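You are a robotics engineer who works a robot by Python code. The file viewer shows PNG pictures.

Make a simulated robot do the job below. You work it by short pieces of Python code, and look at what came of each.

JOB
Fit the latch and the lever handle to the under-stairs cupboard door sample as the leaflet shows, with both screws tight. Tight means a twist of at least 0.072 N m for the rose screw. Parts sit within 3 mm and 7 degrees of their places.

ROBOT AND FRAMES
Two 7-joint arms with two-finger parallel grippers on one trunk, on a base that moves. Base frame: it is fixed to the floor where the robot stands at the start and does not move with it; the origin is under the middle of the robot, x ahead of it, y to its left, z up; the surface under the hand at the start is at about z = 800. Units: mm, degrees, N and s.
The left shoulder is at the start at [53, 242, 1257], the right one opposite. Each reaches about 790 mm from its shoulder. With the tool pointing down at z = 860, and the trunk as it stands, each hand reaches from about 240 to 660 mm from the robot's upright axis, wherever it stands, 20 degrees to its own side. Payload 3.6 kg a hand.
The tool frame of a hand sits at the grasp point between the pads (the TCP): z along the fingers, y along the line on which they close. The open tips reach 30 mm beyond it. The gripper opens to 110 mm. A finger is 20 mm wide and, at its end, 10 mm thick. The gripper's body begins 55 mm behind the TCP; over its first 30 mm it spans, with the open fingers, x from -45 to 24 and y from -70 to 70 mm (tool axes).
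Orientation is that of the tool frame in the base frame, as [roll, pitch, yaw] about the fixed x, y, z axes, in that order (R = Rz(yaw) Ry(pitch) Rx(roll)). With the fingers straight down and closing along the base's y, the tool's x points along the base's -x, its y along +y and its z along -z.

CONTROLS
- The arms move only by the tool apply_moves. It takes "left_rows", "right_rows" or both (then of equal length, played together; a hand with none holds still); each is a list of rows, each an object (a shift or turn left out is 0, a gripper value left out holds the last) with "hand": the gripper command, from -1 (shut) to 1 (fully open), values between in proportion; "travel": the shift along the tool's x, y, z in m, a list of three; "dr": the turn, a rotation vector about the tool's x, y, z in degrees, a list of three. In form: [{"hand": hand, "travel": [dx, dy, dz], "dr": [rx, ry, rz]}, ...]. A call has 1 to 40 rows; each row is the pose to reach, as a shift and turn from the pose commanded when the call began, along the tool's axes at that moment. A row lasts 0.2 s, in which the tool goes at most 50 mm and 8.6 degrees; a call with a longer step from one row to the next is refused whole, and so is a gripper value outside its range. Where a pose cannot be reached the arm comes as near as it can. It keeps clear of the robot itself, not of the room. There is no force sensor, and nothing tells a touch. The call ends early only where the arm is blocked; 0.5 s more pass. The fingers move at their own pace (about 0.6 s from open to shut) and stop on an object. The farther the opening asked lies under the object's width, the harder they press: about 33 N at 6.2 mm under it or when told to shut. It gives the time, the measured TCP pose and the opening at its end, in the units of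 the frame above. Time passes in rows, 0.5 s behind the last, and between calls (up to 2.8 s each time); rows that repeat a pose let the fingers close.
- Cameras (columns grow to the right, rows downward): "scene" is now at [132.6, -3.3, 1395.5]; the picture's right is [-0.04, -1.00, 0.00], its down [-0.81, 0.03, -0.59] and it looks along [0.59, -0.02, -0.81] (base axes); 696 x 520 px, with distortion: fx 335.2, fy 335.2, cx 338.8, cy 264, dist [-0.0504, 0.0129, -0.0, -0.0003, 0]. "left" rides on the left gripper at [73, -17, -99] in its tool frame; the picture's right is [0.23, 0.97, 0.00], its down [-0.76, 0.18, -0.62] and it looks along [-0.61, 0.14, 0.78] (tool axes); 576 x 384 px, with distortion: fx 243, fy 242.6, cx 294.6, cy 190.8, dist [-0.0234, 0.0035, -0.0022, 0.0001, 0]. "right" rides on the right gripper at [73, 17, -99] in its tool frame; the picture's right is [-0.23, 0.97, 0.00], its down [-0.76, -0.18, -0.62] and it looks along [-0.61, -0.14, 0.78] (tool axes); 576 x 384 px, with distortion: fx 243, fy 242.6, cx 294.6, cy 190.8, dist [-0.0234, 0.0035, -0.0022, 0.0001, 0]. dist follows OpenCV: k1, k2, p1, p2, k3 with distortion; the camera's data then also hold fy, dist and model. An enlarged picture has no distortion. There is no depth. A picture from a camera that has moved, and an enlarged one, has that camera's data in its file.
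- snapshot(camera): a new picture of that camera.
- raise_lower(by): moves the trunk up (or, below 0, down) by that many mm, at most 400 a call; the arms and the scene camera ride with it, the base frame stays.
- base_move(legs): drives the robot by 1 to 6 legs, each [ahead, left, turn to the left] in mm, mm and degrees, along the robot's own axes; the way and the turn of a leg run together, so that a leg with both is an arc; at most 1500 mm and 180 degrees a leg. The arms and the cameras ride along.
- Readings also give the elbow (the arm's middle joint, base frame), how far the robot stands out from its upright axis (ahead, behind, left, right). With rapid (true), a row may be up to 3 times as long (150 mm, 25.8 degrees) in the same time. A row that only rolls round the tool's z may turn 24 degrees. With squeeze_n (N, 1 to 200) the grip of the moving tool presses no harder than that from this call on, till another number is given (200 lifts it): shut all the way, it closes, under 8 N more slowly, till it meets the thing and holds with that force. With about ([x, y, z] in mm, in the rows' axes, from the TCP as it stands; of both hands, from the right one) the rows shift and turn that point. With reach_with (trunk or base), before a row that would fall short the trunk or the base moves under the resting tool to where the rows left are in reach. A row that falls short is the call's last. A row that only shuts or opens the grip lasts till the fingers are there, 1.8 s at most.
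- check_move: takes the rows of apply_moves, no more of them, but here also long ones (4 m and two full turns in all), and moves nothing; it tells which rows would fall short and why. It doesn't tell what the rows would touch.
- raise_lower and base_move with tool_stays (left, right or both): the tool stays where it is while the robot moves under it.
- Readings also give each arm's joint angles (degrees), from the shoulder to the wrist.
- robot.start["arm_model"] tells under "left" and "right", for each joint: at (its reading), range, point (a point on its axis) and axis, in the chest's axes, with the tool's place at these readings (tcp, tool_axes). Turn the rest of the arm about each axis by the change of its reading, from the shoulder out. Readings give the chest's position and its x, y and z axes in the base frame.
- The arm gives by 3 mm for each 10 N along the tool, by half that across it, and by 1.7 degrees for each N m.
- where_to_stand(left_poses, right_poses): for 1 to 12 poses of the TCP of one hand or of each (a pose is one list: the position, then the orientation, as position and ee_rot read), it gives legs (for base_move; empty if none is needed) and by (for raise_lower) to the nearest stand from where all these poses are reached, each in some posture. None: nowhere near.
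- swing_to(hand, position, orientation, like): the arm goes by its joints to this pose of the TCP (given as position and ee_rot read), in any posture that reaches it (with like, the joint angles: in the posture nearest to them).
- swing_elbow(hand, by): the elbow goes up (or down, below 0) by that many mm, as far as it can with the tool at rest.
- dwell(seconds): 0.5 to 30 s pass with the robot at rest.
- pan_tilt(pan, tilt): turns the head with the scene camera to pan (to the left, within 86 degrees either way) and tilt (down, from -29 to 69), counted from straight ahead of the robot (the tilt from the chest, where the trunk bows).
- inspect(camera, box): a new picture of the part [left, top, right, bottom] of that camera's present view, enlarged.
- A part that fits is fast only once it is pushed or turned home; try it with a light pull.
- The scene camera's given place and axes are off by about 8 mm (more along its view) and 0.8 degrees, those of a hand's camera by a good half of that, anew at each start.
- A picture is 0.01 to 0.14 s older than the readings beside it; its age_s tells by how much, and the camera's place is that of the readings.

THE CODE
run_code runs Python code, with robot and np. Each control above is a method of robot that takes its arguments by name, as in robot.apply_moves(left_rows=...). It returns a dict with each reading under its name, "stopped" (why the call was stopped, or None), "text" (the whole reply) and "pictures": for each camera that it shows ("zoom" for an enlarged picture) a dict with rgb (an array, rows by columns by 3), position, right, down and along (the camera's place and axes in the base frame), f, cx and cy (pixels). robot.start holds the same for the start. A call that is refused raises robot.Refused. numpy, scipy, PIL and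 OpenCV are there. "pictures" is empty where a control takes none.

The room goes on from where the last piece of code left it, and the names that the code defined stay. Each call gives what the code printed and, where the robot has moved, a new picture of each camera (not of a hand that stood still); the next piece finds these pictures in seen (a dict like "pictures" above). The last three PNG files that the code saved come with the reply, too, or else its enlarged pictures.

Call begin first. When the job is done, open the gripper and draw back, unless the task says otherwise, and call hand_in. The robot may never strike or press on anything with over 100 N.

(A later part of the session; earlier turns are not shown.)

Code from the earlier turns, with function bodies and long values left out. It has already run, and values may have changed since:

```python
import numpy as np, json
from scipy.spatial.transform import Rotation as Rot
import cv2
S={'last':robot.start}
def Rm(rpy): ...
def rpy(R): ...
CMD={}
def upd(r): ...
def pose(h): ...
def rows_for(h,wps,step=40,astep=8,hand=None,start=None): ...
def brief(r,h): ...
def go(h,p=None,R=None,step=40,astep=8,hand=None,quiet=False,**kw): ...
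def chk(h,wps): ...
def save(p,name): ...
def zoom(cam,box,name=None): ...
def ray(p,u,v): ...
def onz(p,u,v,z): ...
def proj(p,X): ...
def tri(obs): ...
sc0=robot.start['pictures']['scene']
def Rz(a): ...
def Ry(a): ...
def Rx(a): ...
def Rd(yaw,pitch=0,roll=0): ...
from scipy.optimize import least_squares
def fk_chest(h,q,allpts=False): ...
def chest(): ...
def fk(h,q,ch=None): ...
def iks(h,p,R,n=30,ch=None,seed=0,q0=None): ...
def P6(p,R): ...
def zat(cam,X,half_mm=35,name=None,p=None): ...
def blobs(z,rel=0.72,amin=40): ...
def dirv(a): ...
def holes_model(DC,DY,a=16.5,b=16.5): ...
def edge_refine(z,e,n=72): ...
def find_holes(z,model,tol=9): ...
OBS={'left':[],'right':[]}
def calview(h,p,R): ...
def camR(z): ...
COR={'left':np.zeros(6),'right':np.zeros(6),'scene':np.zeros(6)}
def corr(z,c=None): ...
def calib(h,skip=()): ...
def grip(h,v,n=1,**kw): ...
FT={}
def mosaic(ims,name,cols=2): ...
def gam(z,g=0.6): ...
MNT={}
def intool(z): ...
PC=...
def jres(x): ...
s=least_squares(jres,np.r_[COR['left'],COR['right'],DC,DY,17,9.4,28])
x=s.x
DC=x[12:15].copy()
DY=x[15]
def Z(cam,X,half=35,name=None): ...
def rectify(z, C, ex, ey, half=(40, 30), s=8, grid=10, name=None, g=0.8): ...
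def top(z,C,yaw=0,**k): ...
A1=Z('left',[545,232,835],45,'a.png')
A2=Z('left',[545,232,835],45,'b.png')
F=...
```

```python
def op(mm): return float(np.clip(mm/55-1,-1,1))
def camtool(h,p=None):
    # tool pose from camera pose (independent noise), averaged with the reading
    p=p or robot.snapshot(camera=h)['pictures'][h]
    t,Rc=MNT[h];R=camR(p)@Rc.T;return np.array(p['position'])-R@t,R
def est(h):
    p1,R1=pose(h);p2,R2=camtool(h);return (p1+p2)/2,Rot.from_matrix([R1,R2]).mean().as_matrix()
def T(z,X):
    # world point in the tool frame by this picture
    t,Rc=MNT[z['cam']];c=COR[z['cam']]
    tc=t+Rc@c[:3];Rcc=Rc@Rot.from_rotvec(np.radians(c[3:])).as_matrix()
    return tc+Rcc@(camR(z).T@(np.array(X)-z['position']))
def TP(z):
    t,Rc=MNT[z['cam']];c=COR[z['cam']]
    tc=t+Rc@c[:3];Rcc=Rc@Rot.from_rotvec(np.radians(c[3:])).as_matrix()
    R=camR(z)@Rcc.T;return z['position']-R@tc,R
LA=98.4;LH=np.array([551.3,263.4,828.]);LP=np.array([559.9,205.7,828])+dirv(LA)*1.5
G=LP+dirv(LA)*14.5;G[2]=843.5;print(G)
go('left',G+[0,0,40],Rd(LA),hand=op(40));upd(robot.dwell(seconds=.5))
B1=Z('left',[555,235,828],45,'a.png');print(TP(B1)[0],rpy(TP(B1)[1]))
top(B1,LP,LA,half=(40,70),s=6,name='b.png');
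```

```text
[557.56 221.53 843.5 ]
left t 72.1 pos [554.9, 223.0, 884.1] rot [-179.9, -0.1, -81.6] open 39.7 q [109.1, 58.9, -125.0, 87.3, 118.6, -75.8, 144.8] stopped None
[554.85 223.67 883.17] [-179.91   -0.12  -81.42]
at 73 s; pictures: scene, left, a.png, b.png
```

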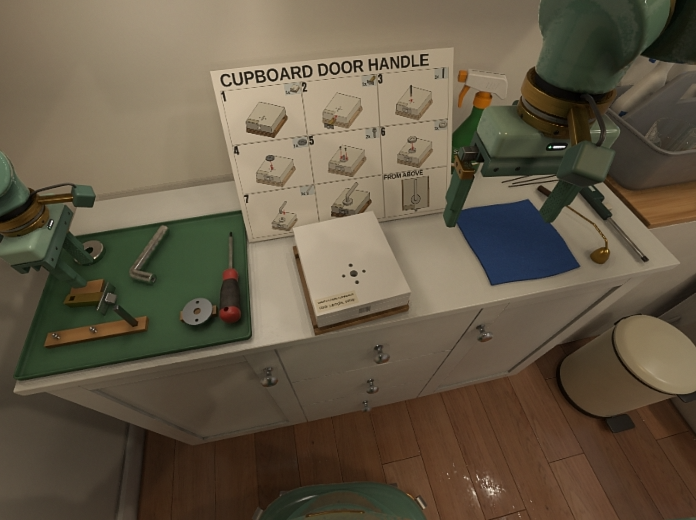

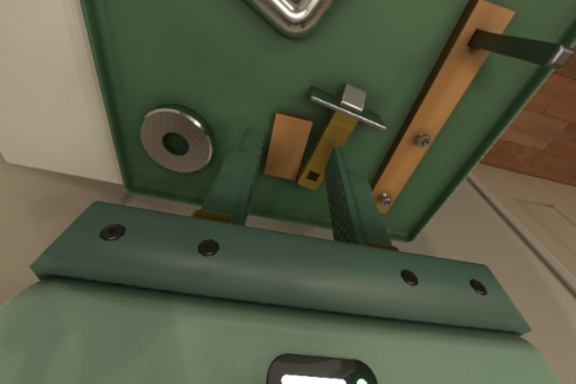

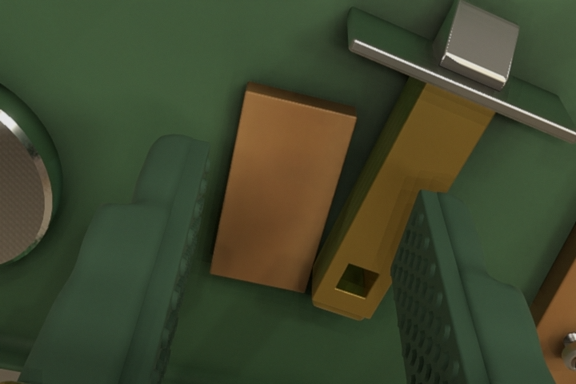

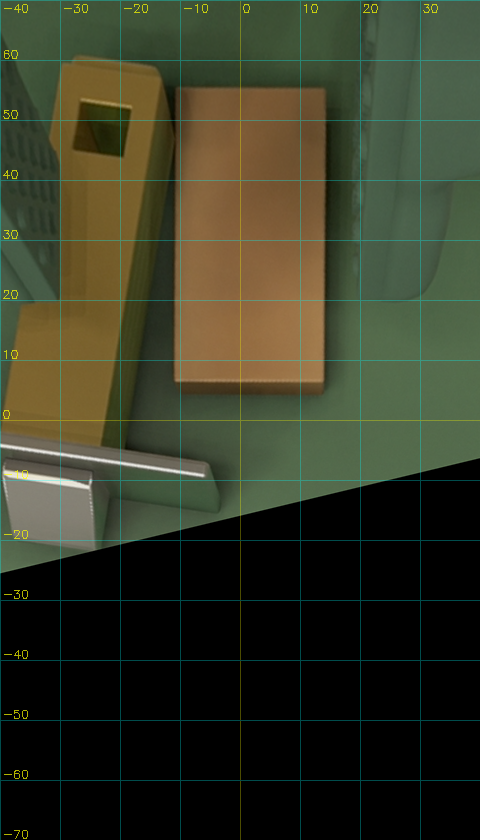

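```python
print(S['last']['text'])
z=zoom('scene',[30,230,170,340],'a.png')
import os;print(sorted(os.listdir('.'))[-30:])
```

```text
time_s: 72.6
left_position: [554.9, 223.0, 884.4]
left_ee_rot: [-179.8, -0.1, -81.6]
left_opening: 39.7
left_joint angles: [109.1, 59.0, -125.0, 87.4, 118.5, -75.8, 144.9]
left_elbow: [306.2, 308.4, 1196.6]
right_position: [479.9, -401.5, 1052.4]
right_ee_rot: [179.9, -0.2, -180.0]
right_opening: 109.8
right_joint angles: [115.5, 50.5, -98.3, 117.3, -113.0, 108.6, -148.9]
right_elbow: [337.9, -655.5, 1239.4]
trunk travel left (down, up): [-299.0, 464.0]
robot x, y, heading: [48.3, -189.4, 0.4]
stands out: [564.0, 310.0, 569.0, 529.0]
chest position: [104.6, -190.8, 1182.0]
chest axes: [[0.9884, 0.0, -0.1517], [0.0, 1.0, -0.0001], [0.1517, 0.0001, 0.9884]]
head pan, tilt: [-2.4, 53.7]
['.link', '.mark', '.new', '.shown', 'a.png', 'b.png', 'c.png', 'now.json', 'pics', 'printed.txt']
at 73 s; pictures: a.png
```

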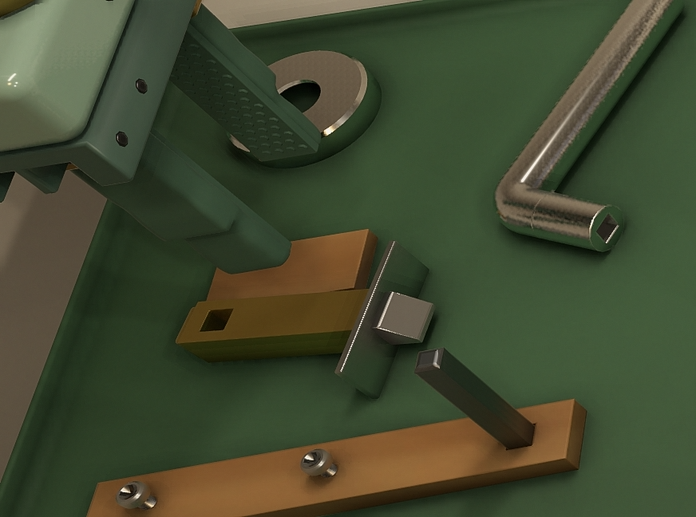

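```python
go('left',[540,225,930],Rd(92),step=12,hand=op(70));upd(robot.dwell(seconds=.5))
A2=Z('left',[528,228,820],48,'b.png')
go('left',[520,228,940],Rd(0),step=15);upd(robot.dwell(seconds=.5))
A1=Z('left',[528,228,820],45,'a.png')
```

```text
left t 74.1 pos [540.3, 225.4, 929.3] rot [-180.0, -0.1, -87.9] open 69.8 q [115.5, 63.7, -123.9, 93.4, 120.9, -84.0, 142.8] stopped None
left t 77.4 pos [520.1, 228.3, 938.7] rot [-179.9, -0.2, 179.9] open 69.8 q [107.5, 68.7, -112.6, 97.5, 118.5, -90.5, 54.6] stopped None
at 78 s; pictures: scene, left, b.png, a.png
```

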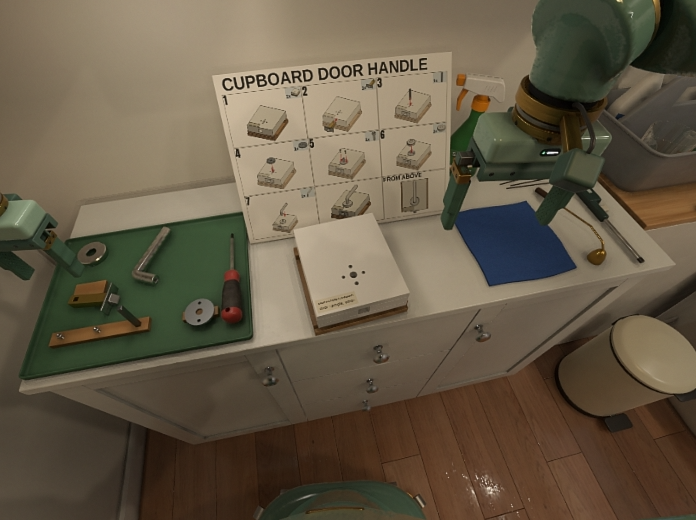

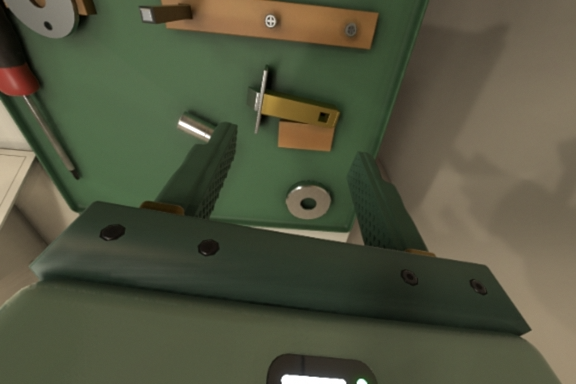

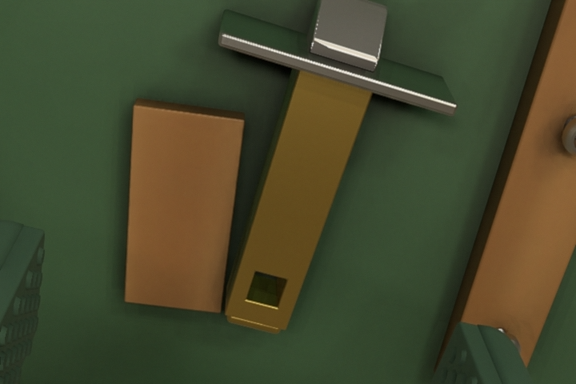

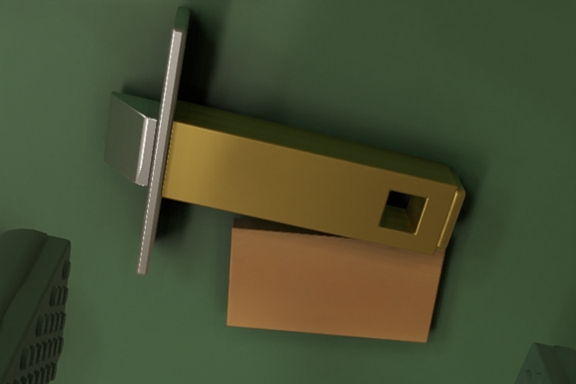

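```python
F={'h_pn':((389,189),(287,279)),'h_tn':((428,197),(279,309)),'h_tf':((416,235),(245,301)),'h_pf':((378,227),(254,271)),'t_n':((457,185),(288,324)),'t_f':((436,254),(226,313)),'p_n':((179,30),(454,108)),'p_f':((142,274),(221,41)),'r_pf':((228,326),(134,106)),'r_tf':((428,342),(125,302)),'r_pn':((232,227),(244,120))}
Pn={}
for k,(a,b) in F.items(): Pn[k],e=tri([(A1,*a),(A2,*b)]);print(k,Pn[k],e)
hc=np.mean([Pn[k] for k in Pn if k[0]=='h'],0);pc=(Pn['p_n']+Pn['p_f'])/2
d=hc-(pc-[0,0,1.8]);print(hc,pc,d,np.degrees(np.arctan2(d[1],d[0])),np.degrees(np.arcsin(d[2]/np.linalg.norm(d))))
top(A1,hc,90,half=(40,70),s=5,name='a.png');top(A2,hc,90,half=(40,70),s=5,name='b.png');
```

```text
h_pn [521.22 250.56 820.56] [0.18, 0.18]
h_tn [520.76 259.87 820.74] [0.35, 0.35]
h_tf [530.42 260.08 820.58] [0.3, 0.3]
h_pf [530.52 250.55 821.01] [0.23, 0.23]
t_n [516.78 265.49 818.54] [1.01, 1.01]
t_f [534.46 266.48 818.64] [0.67, 0.67]
p_n [497.66 197.15 824.76] [0.5, 0.5]
p_f [553.25 197.23 826.41] [0.21, 0.21]
r_pf [570.12 220.6  811.3 ] [0.4, 0.4]
r_tf [562.43 274.78 810.7 ] [0.32, 0.32]
r_pn [542.84 216.49 810.96] [0.26, 0.26]
[525.73 255.27 820.72] [525.46 197.19 825.59] [ 0.27 58.08 -3.06] 89.7300153661559 -3.019059635736563
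at 78 s; pictures: a.png, b.png
```

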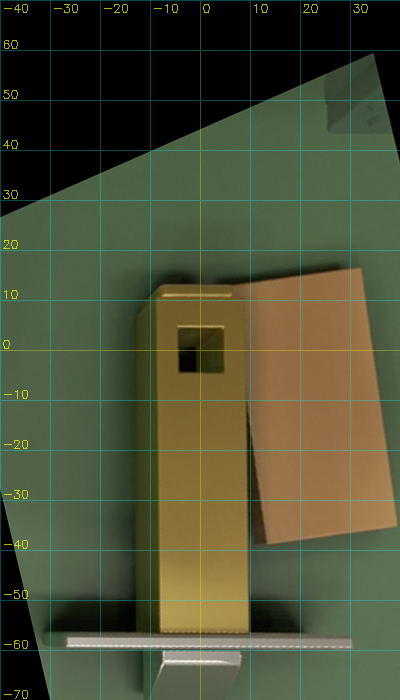

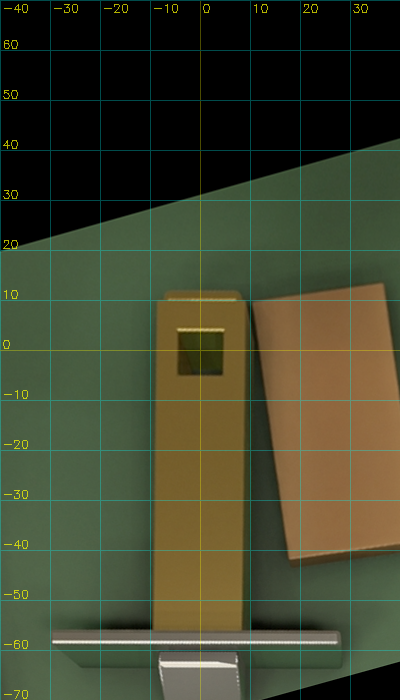

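```python
G=np.array([525.5,213.5,842.])
go('left',[525.5,213.5,935],Rd(89.8,-2),step=15,hand=op(36))
go('left',G+[0,0,25],step=8);upd(robot.dwell(seconds=.5))
B1=Z('left',[525,225,822],45,'a.png');print(TP(B1)[0],rpy(TP(B1)[1]))
top(B1,[525.5,213.5,822.8],89.8,half=(40,50),s=7,name='b.png');
```

```text
left t 80.7 pos [526.1, 213.9, 934.9] rot [179.9, -2.0, -89.9] open 36.1 q [114.2, 66.0, -121.9, 97.2, 120.6, -84.4, 142.5] stopped None
left t 83.0 pos [525.2, 214.1, 865.3] rot [179.8, -2.0, -90.2] open 36.1 q [103.9, 63.2, -121.8, 93.2, 113.6, -73.2, 138.3] stopped None
[523.25 214.02 865.3 ] [179.93  -2.06 -90.11]
at 83 s; pictures: scene, left, a.png, b.png
```

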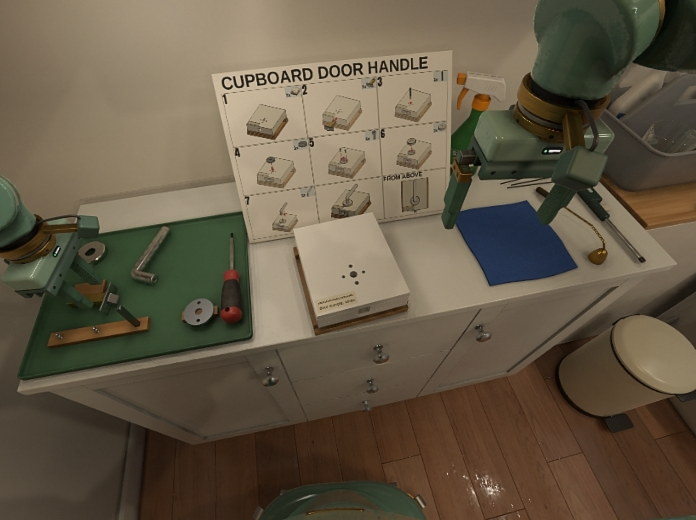

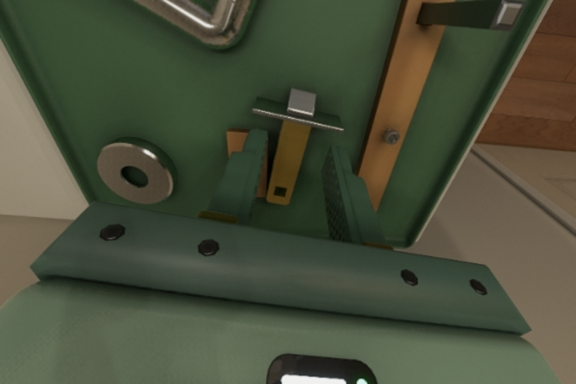

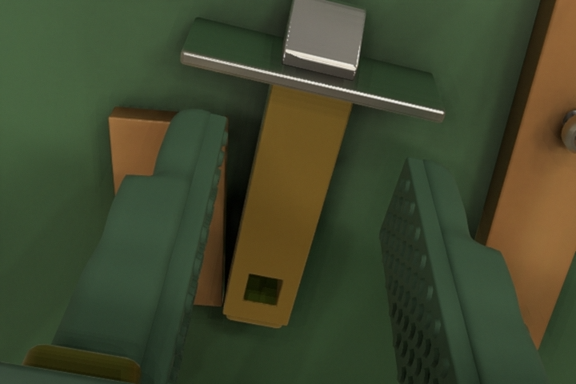

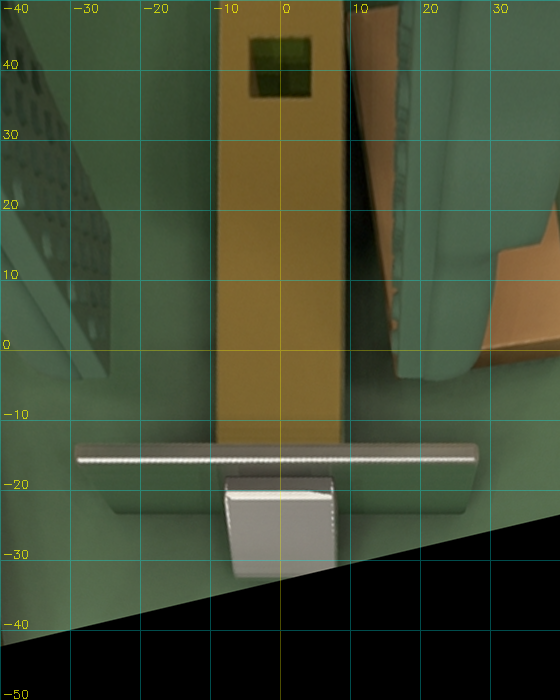

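```python
def rel(h,d,**k): return go(h,CMD[h][0]+np.array(d,float),**k)
rel('left',[1.8,-0.5,-23.0],step=5)
r=grip('left',-1,squeeze_n=33)
upd(robot.dwell(seconds=.5));B2=Z('left',[525,225,822],45,'a.png');print(TP(B2)[0])
rel('left',[0,0,30],step=6)
rel('left',[0,0,70],step=15)
upd(robot.dwell(seconds=.5));tp,tR=pose('left');B3=Z('left',tp+tR@[-12,0,20],45,'b.png')
```

```text
left t 84.8 pos [527.2, 213.9, 843.0] rot [179.8, -2.0, -90.2] open 36.1 q [100.3, 61.5, -121.6, 90.6, 112.0, -69.6, 136.6] stopped None
left opening 17.1 None
[527.19 214.52 841.27]
left t 87.3 pos [528.1, 213.6, 875.2] rot [179.8, -2.0, -90.2] open 17.1 q [105.1, 62.8, -122.2, 92.8, 114.8, -74.0, 138.3] stopped None
left t 88.8 pos [528.2, 212.6, 943.4] rot [179.8, -2.0, -90.2] open 17.1 q [113.9, 65.7, -120.4, 96.5, 121.7, -86.1, 142.8] stopped None
at 89 s; pictures: scene, left, a.png, b.png
```

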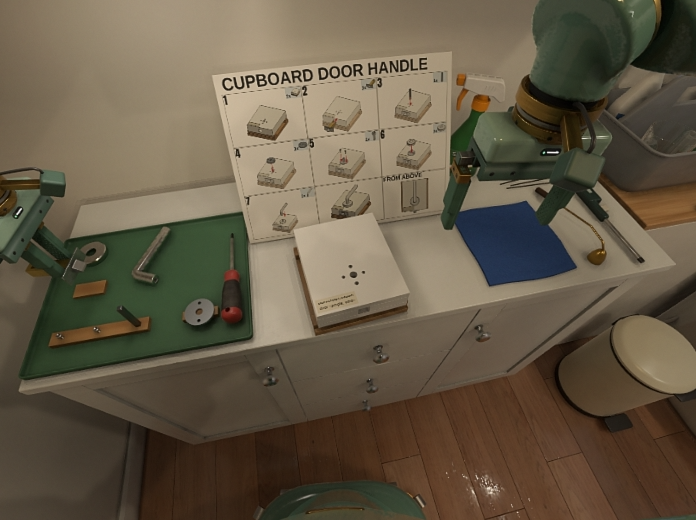

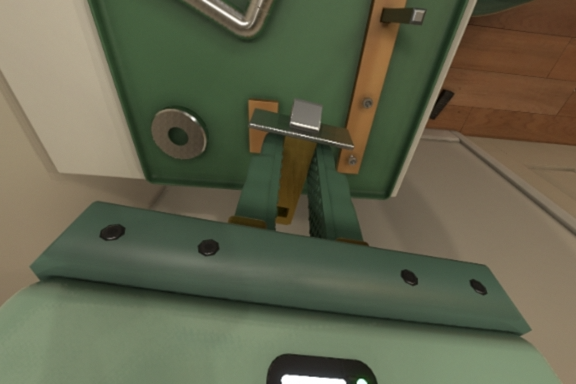

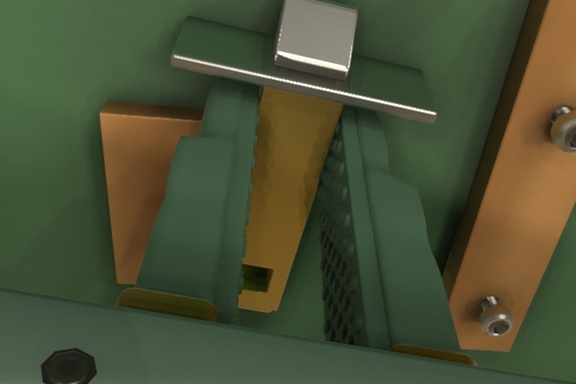

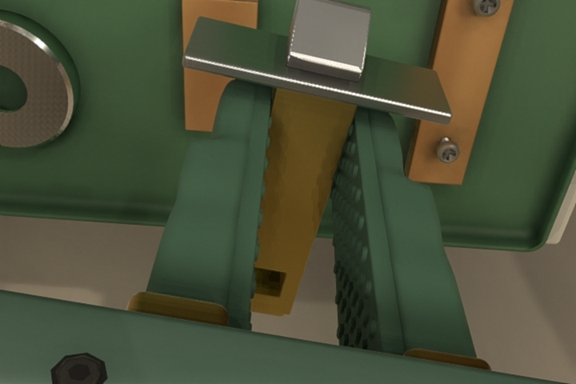

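```python
go('left',[470,100,1000],Rd(50),step=30)
p=DC-dirv(DY)*135;p[2]=1000
go('left',p,Rd(DY),step=30)
p[2]=900
go('left',p,Rd(DY),step=15)
def Rh(yaw,down=0): return Rd(yaw+180,-(90-down))   # fingers toward yaw, camera on top
for yaw,dn in((70,10),(90,10),(100,10),(60,20)):
    pp=np.array([455,-248,900])-dirv(yaw)*150
    print(yaw,pp);chk('right',[(pp,Rh(yaw,dn))])
    for q in iks('right',pp,Rh(yaw,dn),n=16): print(np.round(q))
```

```text
left t 90.7 pos [471.3, 100.3, 999.3] rot [179.8, -0.2, -130.1] open 17.1 q [121.5, 61.7, -117.7, 119.5, 124.6, -94.2, 132.6] stopped None
left t 93.8 pos [386.5, -261.4, 1000.3] rot [-179.7, -0.1, -167.5] open 17.1 q [115.7, -1.8, -103.4, 105.8, 128.5, -85.8, 140.8] stopped None
left t 95.6 pos [383.6, -263.0, 898.3] rot [-179.8, 0.0, -167.5] open 17.1 q [103.4, -4.7, -112.0, 103.0, 112.4, -79.2, 141.6] stopped None
70 [ 403.7  -388.95  900.  ]
every row is in reach
[-13.  29.   8. 118. -96.  76. -99.]
[  -3.   67.  -27.  118.  -36.   36. -122.]
[  50.   78.  -91.  118.    8.   34. -160.]
[ -13.   49.   -5.  118.  -71.   53. -102.]
[-11.  21.  13. 118. 126. -88. 131.]
[  33.   77.  -71.  118.   -1.   33. -151.]
90 [ 455. -398.  900.]
every row is in reach
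[  38.   63.  -58.   96.  -45.   68. -127.]
[ 101.   -4.  147.   96.  -28. -149.   59.]
[  12.   37.   -7.   96.  -94.   98. -114.]
[  15.   47.  -19.   96.  -78.   86. -115.]
[  26.   59.  -42.   96.  -57.   73. -121.]
[  11.   30.   -0.   96.  144. -107.  133.]
100 [ 481.05 -395.72  900.  ]
every row is in reach
[  44.   54.  -56.   83.  -60.   88. -130.]
[ 100.   -3.  147.   83.  -32. -150.   67.]
[  30.   44.  -30.   83.  -83.  101. -124.]
[  25.   33.  -13.   83.  154. -115.  131.]
60 [ 380.  -377.9  900. ]
every row is in reach
[  63.   82. -108.  133.   64.   15.  155.]
[ -22.   28.    9.  133. -112.   66.  -79.]
[-14.  73. -24. 133. -53.   9. -90.]
[ -24.   42.    3.  133. -102.   48.  -72.]
[  45.   82.  -89.  133. -115.  -12.  -13.]
[-20.  66. -13. 133. -77.  18. -73.]
[-19.  14.  16. 133. 106. -84. 142.]
at 96 s; pictures: scene, left
```

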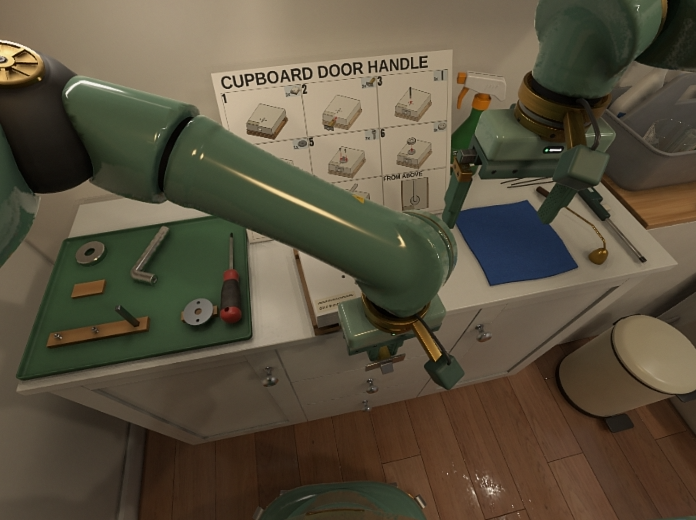

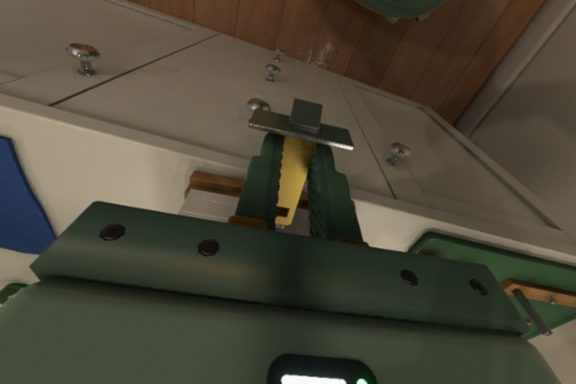

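```python
chk('right',[([440,-470,1050],Rd(0)),([430,-450,1030],Rh(70,30)),([410,-420,900],Rh(70,10))])
r=go('right',[440,-470,1050],Rd(0),step=30)
r=go('right',[430,-450,1030],Rh(70,30),step=30);print(r['right_elbow'])
```

```text
every row is in reach
right t 96.6 pos [439.1, -470.6, 1052.5] rot [179.8, -0.2, -179.9] open 109.8 q [116.5, 66.2, -98.8, 126.2, -116.0, 112.1, -157.0] stopped None
right t 100.1 pos [428.7, -450.8, 1032.1] rot [-179.7, -60.2, 69.7] open 109.8 q [88.9, 94.7, -93.7, 129.4, -55.0, 43.7, -77.8] stopped None
[125.7, -743.6, 1183.7]
at 100 s; pictures: scene, right
```

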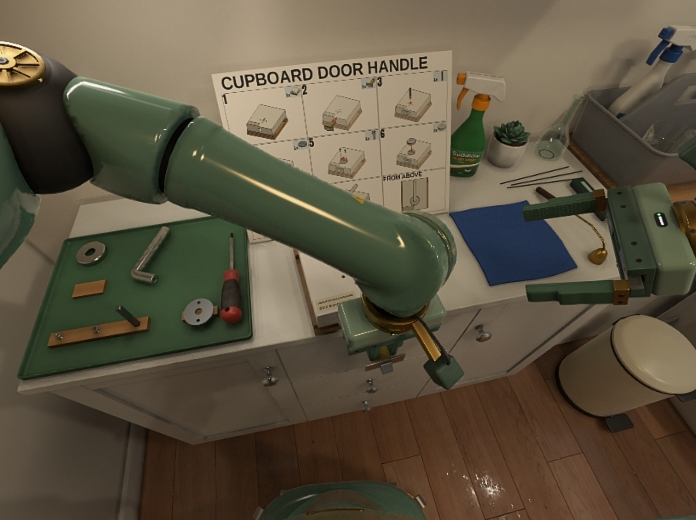

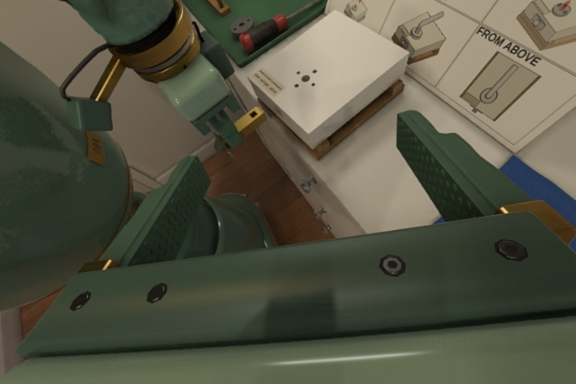

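```python
r=go('right',[385,-400,885],Rh(62,5),step=25);print(r['right_elbow'])
upd(robot.dwell(seconds=.5))
C1=Z('right',[435,-252,860],60,'a.png')
C2=Z('right',[460,-248,852],25,'b.png')
```

```text
right t 102.3 pos [383.8, -398.5, 888.3] rot [-176.9, -85.1, 59.0] open 109.8 q [8.0, 75.6, -54.0, 118.4, 13.4, 36.8, -172.3] stopped None
[138.6, -732.0, 1085.3]
at 103 s; pictures: scene, right, a.png, b.png
```

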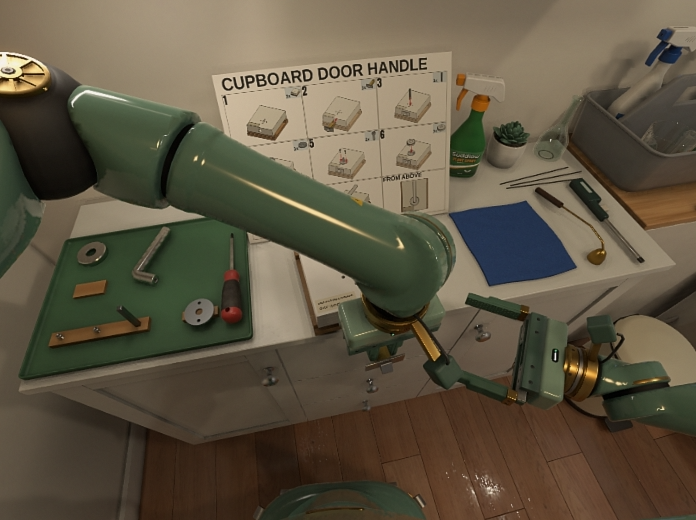

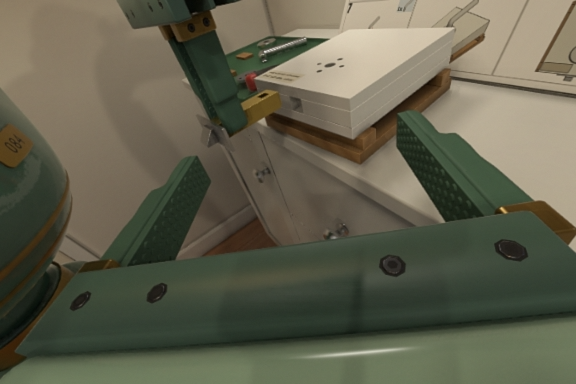

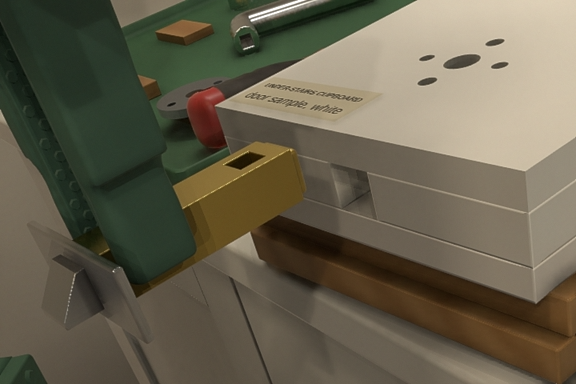

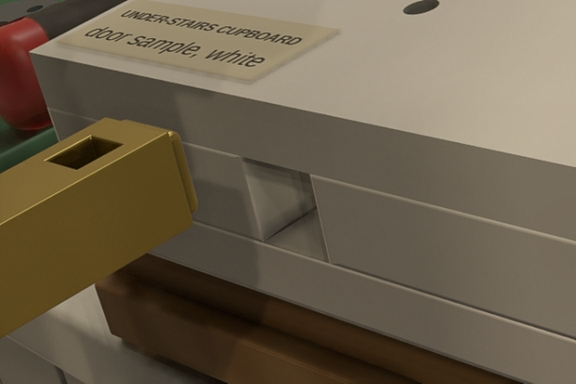

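```python
def DF(X): return Rz(-DY)@(np.array(X)-DC)
def FD(x): return DC+Rz(DY)@np.array(x,float)
def onplane(z,u,v,P,n):
    o,d=ray(z,u,v);n=np.array(n);return o+d*((np.array(P)-o)@n)/(d@n)
print('centre',proj(C1,DC),[proj(C1,m) for m in holes_model(DC,DY,17,17)[1:]])
print('corner L',DF(onz(C1,216,106,DC[2])),'corner R',DF(onz(C1,526,171,DC[2])), DF(onz(C1,461.5,61.5,DC[2])))
for u0 in(-56.5,-57.5):
  print([DF(onplane(C2,u,v,FD([u0,0,0]),dirv(DY))) for u,v in((242,157),(311,174),(329,264),(262,240))],DF(onplane(C1,534,303,FD([u0,0,0]),dirv(DY))))
C3=Z('left',pose('left')[0]+pose('left')[1]@[-12,0,20],45,'b.png')
tp,tR=TP(C3);print(DF(tp),rpy(tR),DF(pose('left')[0]))
# right side face of the latch
n=tR[:,1]
for nm,zz,(u,v) in(('tail top',C2,(167,131)),('tail bot',C2,(191,224)),('bot mid',C2,(0,337)),('top mid',C2,(0,210)),('plate bot',C1,(136,296))):
    X=onplane(zz,u,v,tp-8.8*n,n);print(nm,DF(X),tR.T@(X-tp))
```

```text
centre [462.71  58.97] [array([495.71,  40.04]), array([428.19,  78.78]), array([427.7 ,  55.54]), array([500.72,  62.69])]
corner L [-58.5   71.92   0.  ] corner R [-58.63 -76.08   0.  ] [-1.97 -1.27  0.  ]
[array([-56.5 ,  10.81, -13.  ]), array([-56.5 ,  -8.43, -12.92]), array([-56.5 ,  -7.92, -30.12]), array([-56.5 ,  11.08, -29.4 ])] [-56.5  -73.35 -41.64]
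[array([-57.5 ,   9.36, -12.31]), array([-57.5 ,  -9.75, -12.23]), array([-57.5 ,  -9.24, -29.32]), array([-57.5 ,   9.62, -28.6 ])] [-57.5  -74.24 -40.75]
[-135.37    1.62   26.71] [-179.96   -0.23 -167.54] [-134.49    1.15   28.47]
tail top [-81.72  -7.11   5.65] [-53.72  -8.8   20.85]
tail bot [-82.17  -7.12 -10.02] [-53.34  -8.8   36.52]
bot mid [-121.9    -7.18   -9.68] [-13.6   -8.8   36.34]
top mid [-114.16   -7.16    7.78] [-21.27  -8.8   18.85]
plate bot [-143.6    -7.22   -9.1 ] [ 8.1  -8.8  35.85]
at 103 s; pictures: b.png
```

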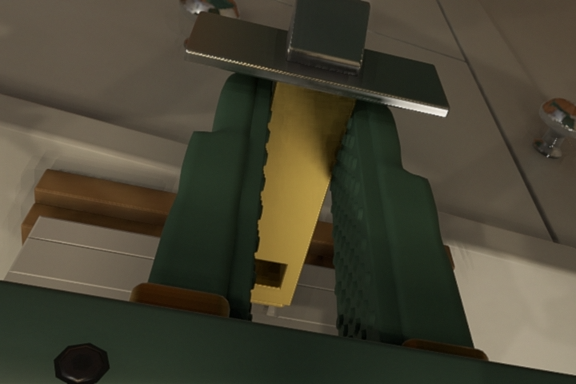

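```python
def drel(h,d,**k): return rel(h,Rz(DY)@np.array(d,float),**k)
drel('left',[18,-1.4,-18.8],step=6,R=Rd(DY,0.5));upd(robot.dwell(seconds=.5))
C2=Z('right',FD([-62,0,-20]),22,'a.png')
C3=Z('left',FD([-60,0,-15]),22,'b.png');tp,tR=TP(C3);print(DF(tp),rpy(tR),DF(pose('left')[0]))
```

```text
left t 104.3 pos [400.7, -260.4, 882.1] rot [-179.8, 0.3, -167.7] open 17.1 q [99.7, -3.7, -112.6, 99.3, 109.9, -79.7, 138.4] stopped None
[-117.04   -0.42   12.84] [-179.88    0.35 -167.57] [-117.04   -0.01   12.07]
at 105 s; pictures: scene, left, a.png, b.png
```

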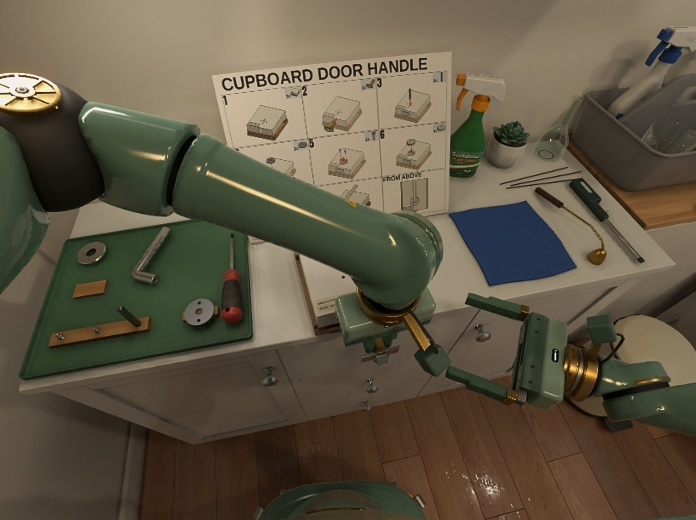

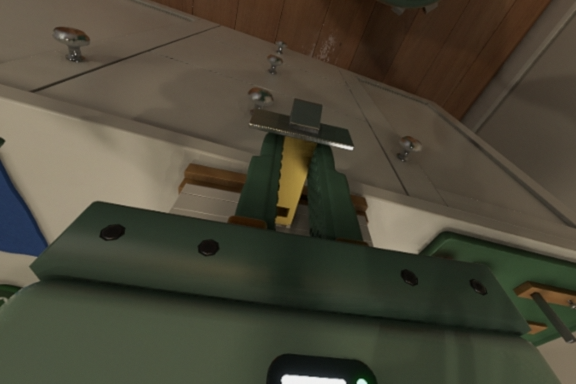

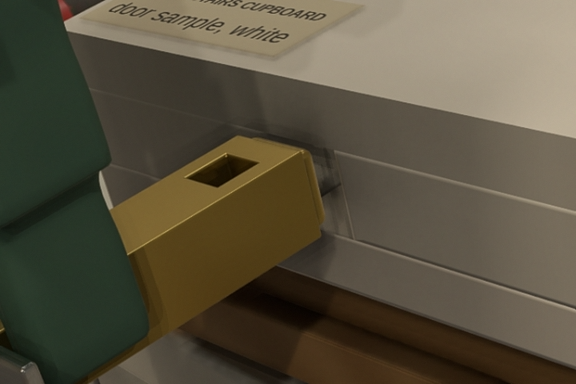

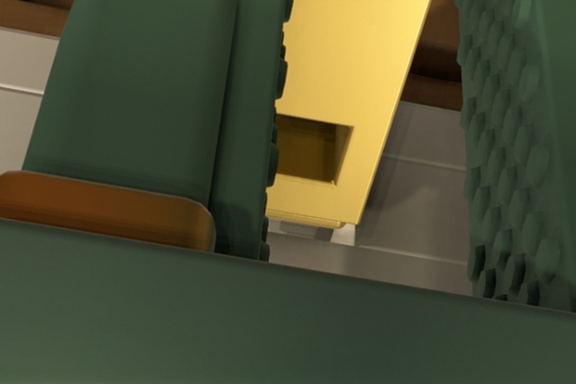

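```python
for nm,(u,v) in(('tail top',(301,152)),('tail bot',(321,238)),('bot mid',(152,345)),('top mid',(128,254))):
    print(nm,DF(onplane(C2,u,v,FD([0,-9.0,0]),dirv(DY+90))))
for nm,(u,v) in(('hole top',(335,151)),('hole bot',(354,240))):
    print(nm,DF(onplane(C2,u,v,FD([0,-9.3,0]),dirv(DY+90))))
print('left cam: hole corner',DF(onplane(C3,354,246,FD([-57,0,0]),dirv(DY))),'latch corner',DF(onz(C3,359,224,DC[2]-7.5)),DF(onz(C3,431,0,DC[2]-7.5)))
```

```text
tail top [-64.14  -9.    -9.69]
tail bot [-64.2   -9.   -25.61]
bot mid [-103.19   -9.    -25.5 ]
top mid [-102.     -9.     -9.33]
hole top [-57.27  -9.3  -12.63]
hole bot [-57.39  -9.3  -29.38]
left cam: hole corner [-57.     9.33 -10.51] latch corner [-64.08   8.47  -7.5 ] [-98.74   8.42  -7.5 ]
at 105 s; pictures: none, as the robot has not moved
```

```python
drel('left',[2,0.3,-3.2],step=1.5);upd(robot.dwell(seconds=.5))
C2=Z('right',FD([-62,0,-20]),22,'a.png')
C3=Z('left',FD([-60,0,-15]),22,'b.png');tp,tR=TP(C3);print(DF(tp),rpy(tR),DF(pose('left')[0]))
```

```text
left t 105.8 pos [402.5, -259.7, 878.4] rot [-179.9, 0.3, -167.7] open 17.1 q [99.1, -3.6, -112.9, 98.7, 109.4, -79.4, 137.9] stopped None
[-113.15    0.58    6.47] [-179.91    0.29 -167.59] [-114.91    0.34    8.37]
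at 106 s; pictures: scene, left, a.png, b.png
```

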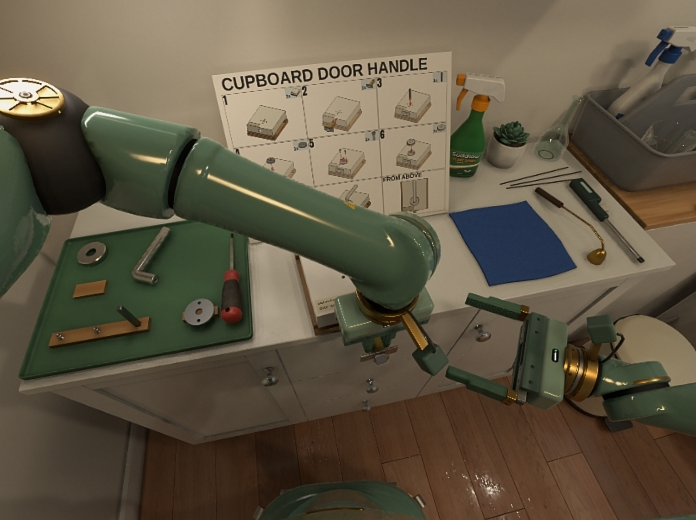

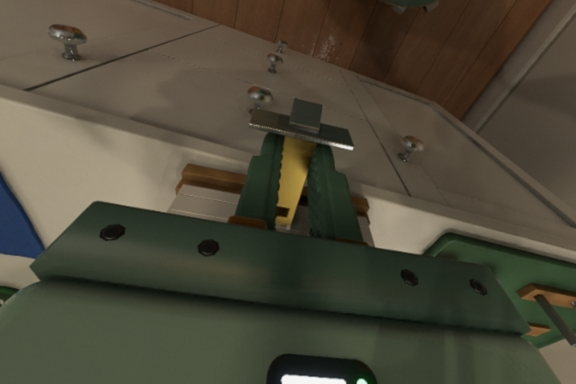

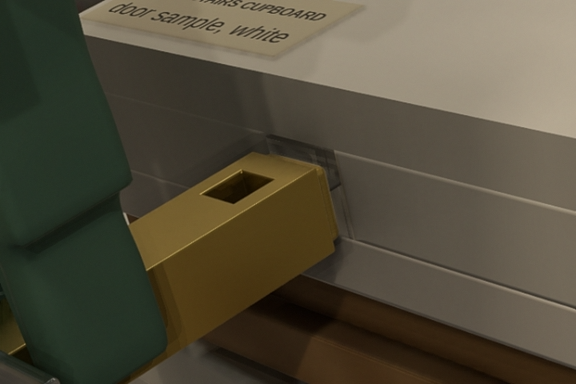

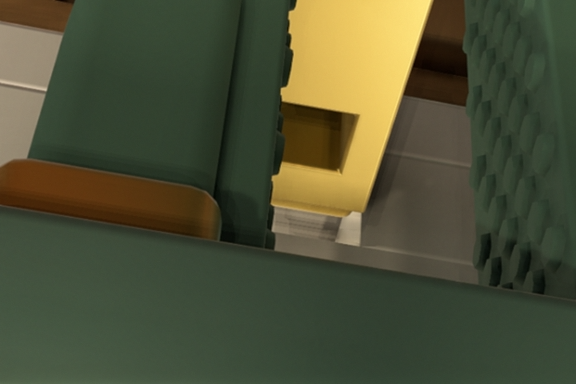

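```python
for nm,(u,v) in(('tail top',(315,166)),('tail bot',(335,251)),('bot mid',(166,360)),('top mid',(146,270))):
    print(nm,DF(onplane(C2,u,v,FD([0,-8.7,0]),dirv(DY+90))))
for nm,(u,v) in(('hole top',(335,151)),('hole bot',(354,240))):
    print(nm,DF(onplane(C2,u,v,FD([0,-9.3,0]),dirv(DY+90))))
print('left cam: hole corner',DF(onplane(C3,359,246,FD([-56,0,0]),dirv(DY))),'latch corner',DF(onz(C3,364,212,DC[2]-14)),DF(onz(C3,433,0,DC[2]-14)))
```

```text
tail top [-61.72  -8.7  -13.4 ]
tail bot [-61.64  -8.7  -29.55]
bot mid [-101.42   -8.7   -29.55]
top mid [-99.63  -8.7  -13.5 ]
hole top [-57.28  -9.3  -12.65]
hole bot [-57.39  -9.3  -29.4 ]
left cam: hole corner [-56.     9.76 -12.32] latch corner [-60.12   9.4  -14.  ] [-93.16   9.47 -14.  ]
at 106 s; pictures: none, as the robot has not moved
```

```python
D0pic=Z('right',FD([-40,-40,-15]),55)
drel('left',[1,0,0.5],step=1.5,quiet=True)
drel('left',[12,0,0],step=2);upd(robot.dwell(seconds=.5))
C2=Z('right',FD([-62,0,-20]),22,'a.png')
D1pic=Z('right',FD([-40,-40,-15]),55)
mosaic([D0pic,D1pic],'b.png')
```

```text
left t 108.3 pos [415.0, -257.3, 878.3] rot [-179.8, 0.6, -167.6] open 17.1 q [99.0, -3.1, -112.7, 96.9, 110.0, -79.8, 135.7] stopped None
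at 109 s; pictures: scene, left, a.png, b.png
```

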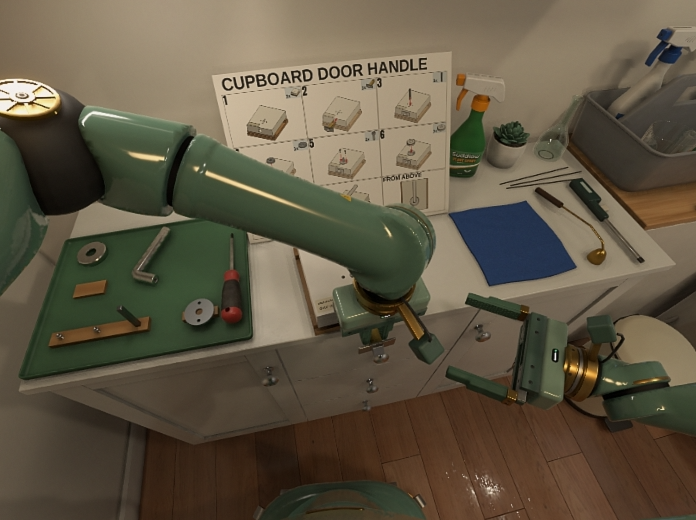

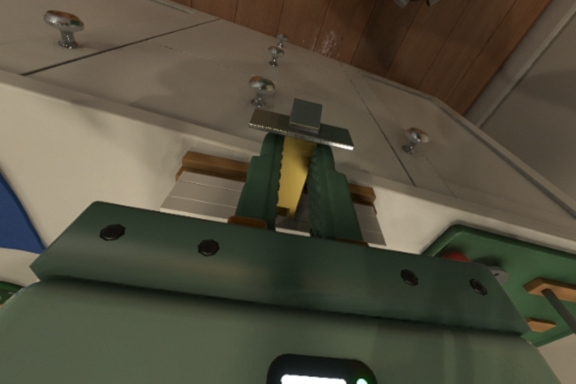

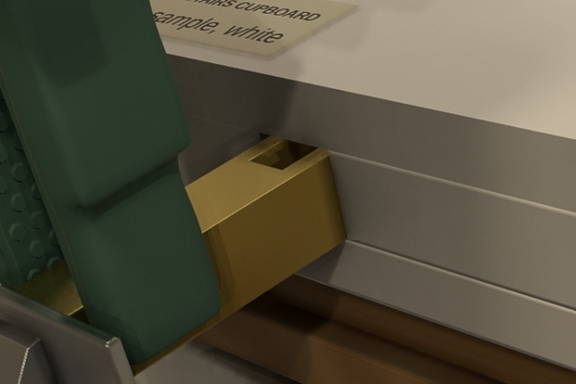

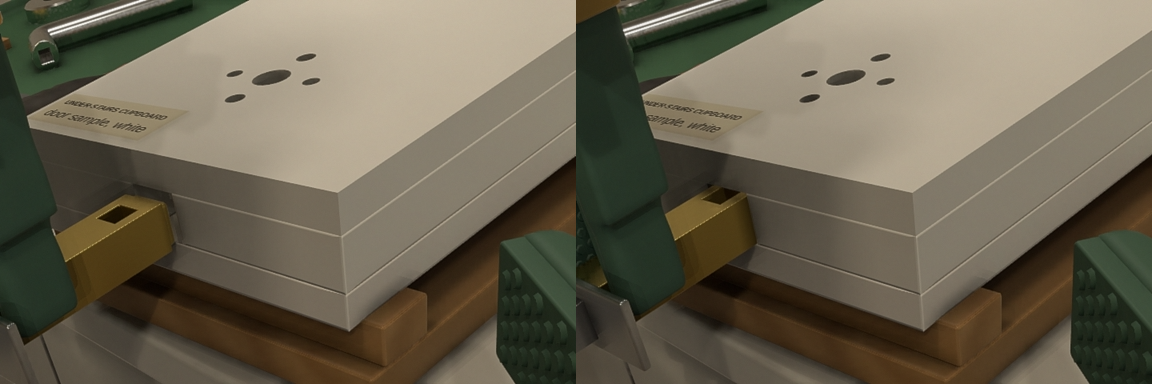

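```python
drel('left',[30,0,0],step=3);upd(robot.dwell(seconds=.5))
D1pic=Z('right',FD([-40,-40,-15]),55)
mosaic([D0pic,D1pic],'b.png');print(DF(est('left')[0]))
```

```text
left t 111.1 pos [445.0, -251.5, 878.8] rot [-179.8, 0.5, -167.6] open 17.1 q [98.3, -1.5, -111.9, 92.3, 111.6, -80.7, 129.6] stopped None
[-72.12  -0.12   9.14]
at 112 s; pictures: scene, left, b.png
```

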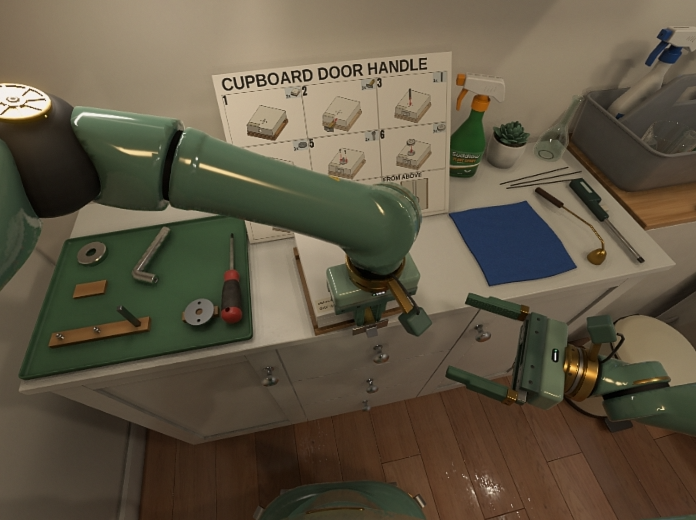

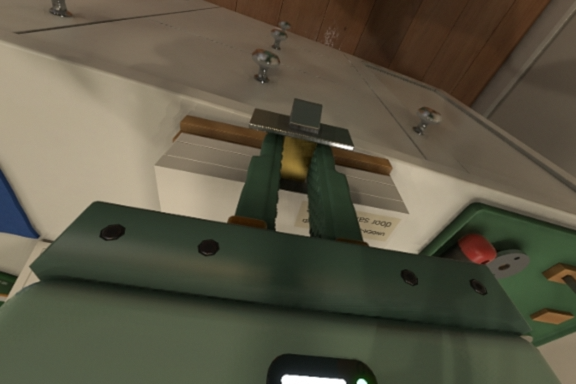

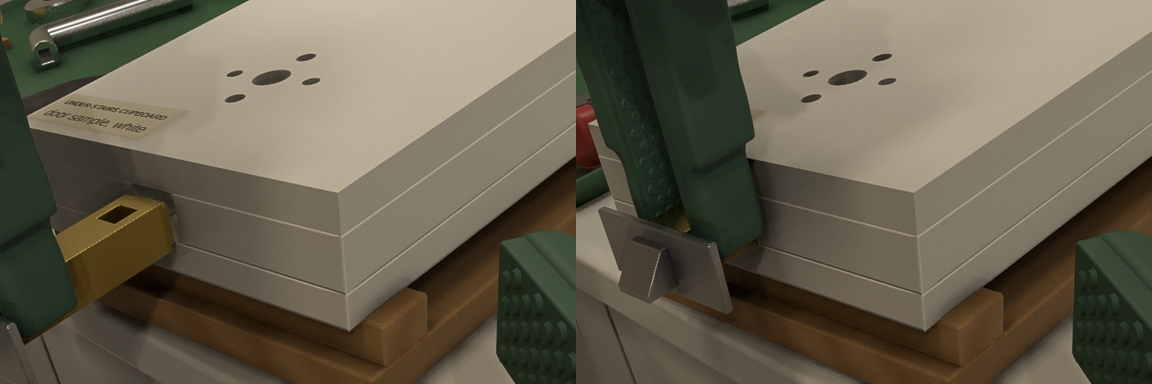

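```python
grip('left',op(28))
drel('left',[0,0,35],step=7,quiet=True)
go('left',FD([-115,0,42]),Rd(DY,10),step=12,hand=op(24),quiet=True)
go('left',FD([-115,0,3.5]),step=7);upd(robot.dwell(seconds=.5))
D1pic=Z('right',FD([-70,-20,-15]),55,'a.png')
print(DF(est('left')[0]))
```

```text
left opening 28.0 None
left t 116.1 pos [401.7, -258.3, 873.0] rot [-179.9, 9.7, -167.6] open 24.0 q [102.5, -8.1, -117.3, 101.9, 101.9, -79.3, 148.3] stopped None
[-115.33    1.48    3.06]
at 117 s; pictures: scene, left, a.png
```

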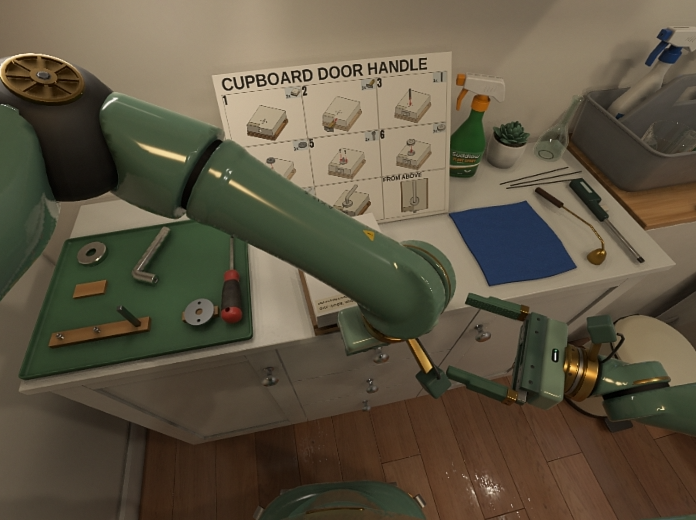

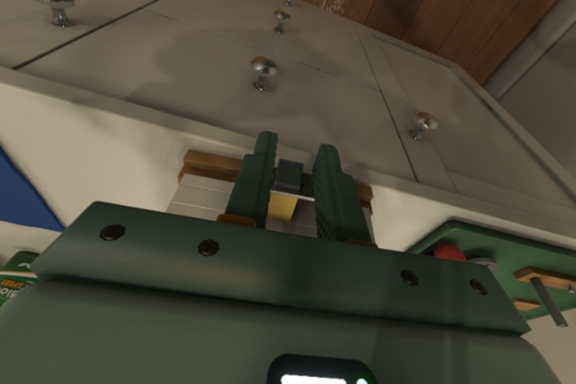

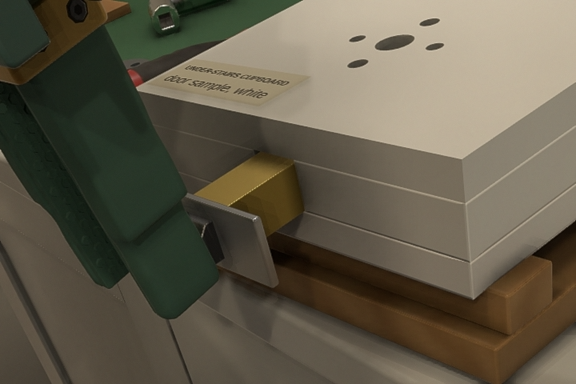

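```python
drel('left',[37,-1,0],step=3);upd(robot.dwell(seconds=.5))
D1pic=Z('right',FD([-40,-40,-15]),55);mosaic([D0pic,D1pic],'b.png')
Z('right',FD([-60,-20,-20]),22,'a.png')
print(DF(est('left')[0]),DF(CMD['left'][0]))
```

```text
left t 119.6 pos [439.8, -252.2, 874.5] rot [-179.8, 9.7, -167.6] open 24.0 q [101.8, -5.2, -116.7, 97.2, 102.9, -79.0, 140.6] stopped None
[-77.12  -0.8    4.24] [-78.   -1.    3.5]
at 120 s; pictures: scene, left, b.png, a.png
```

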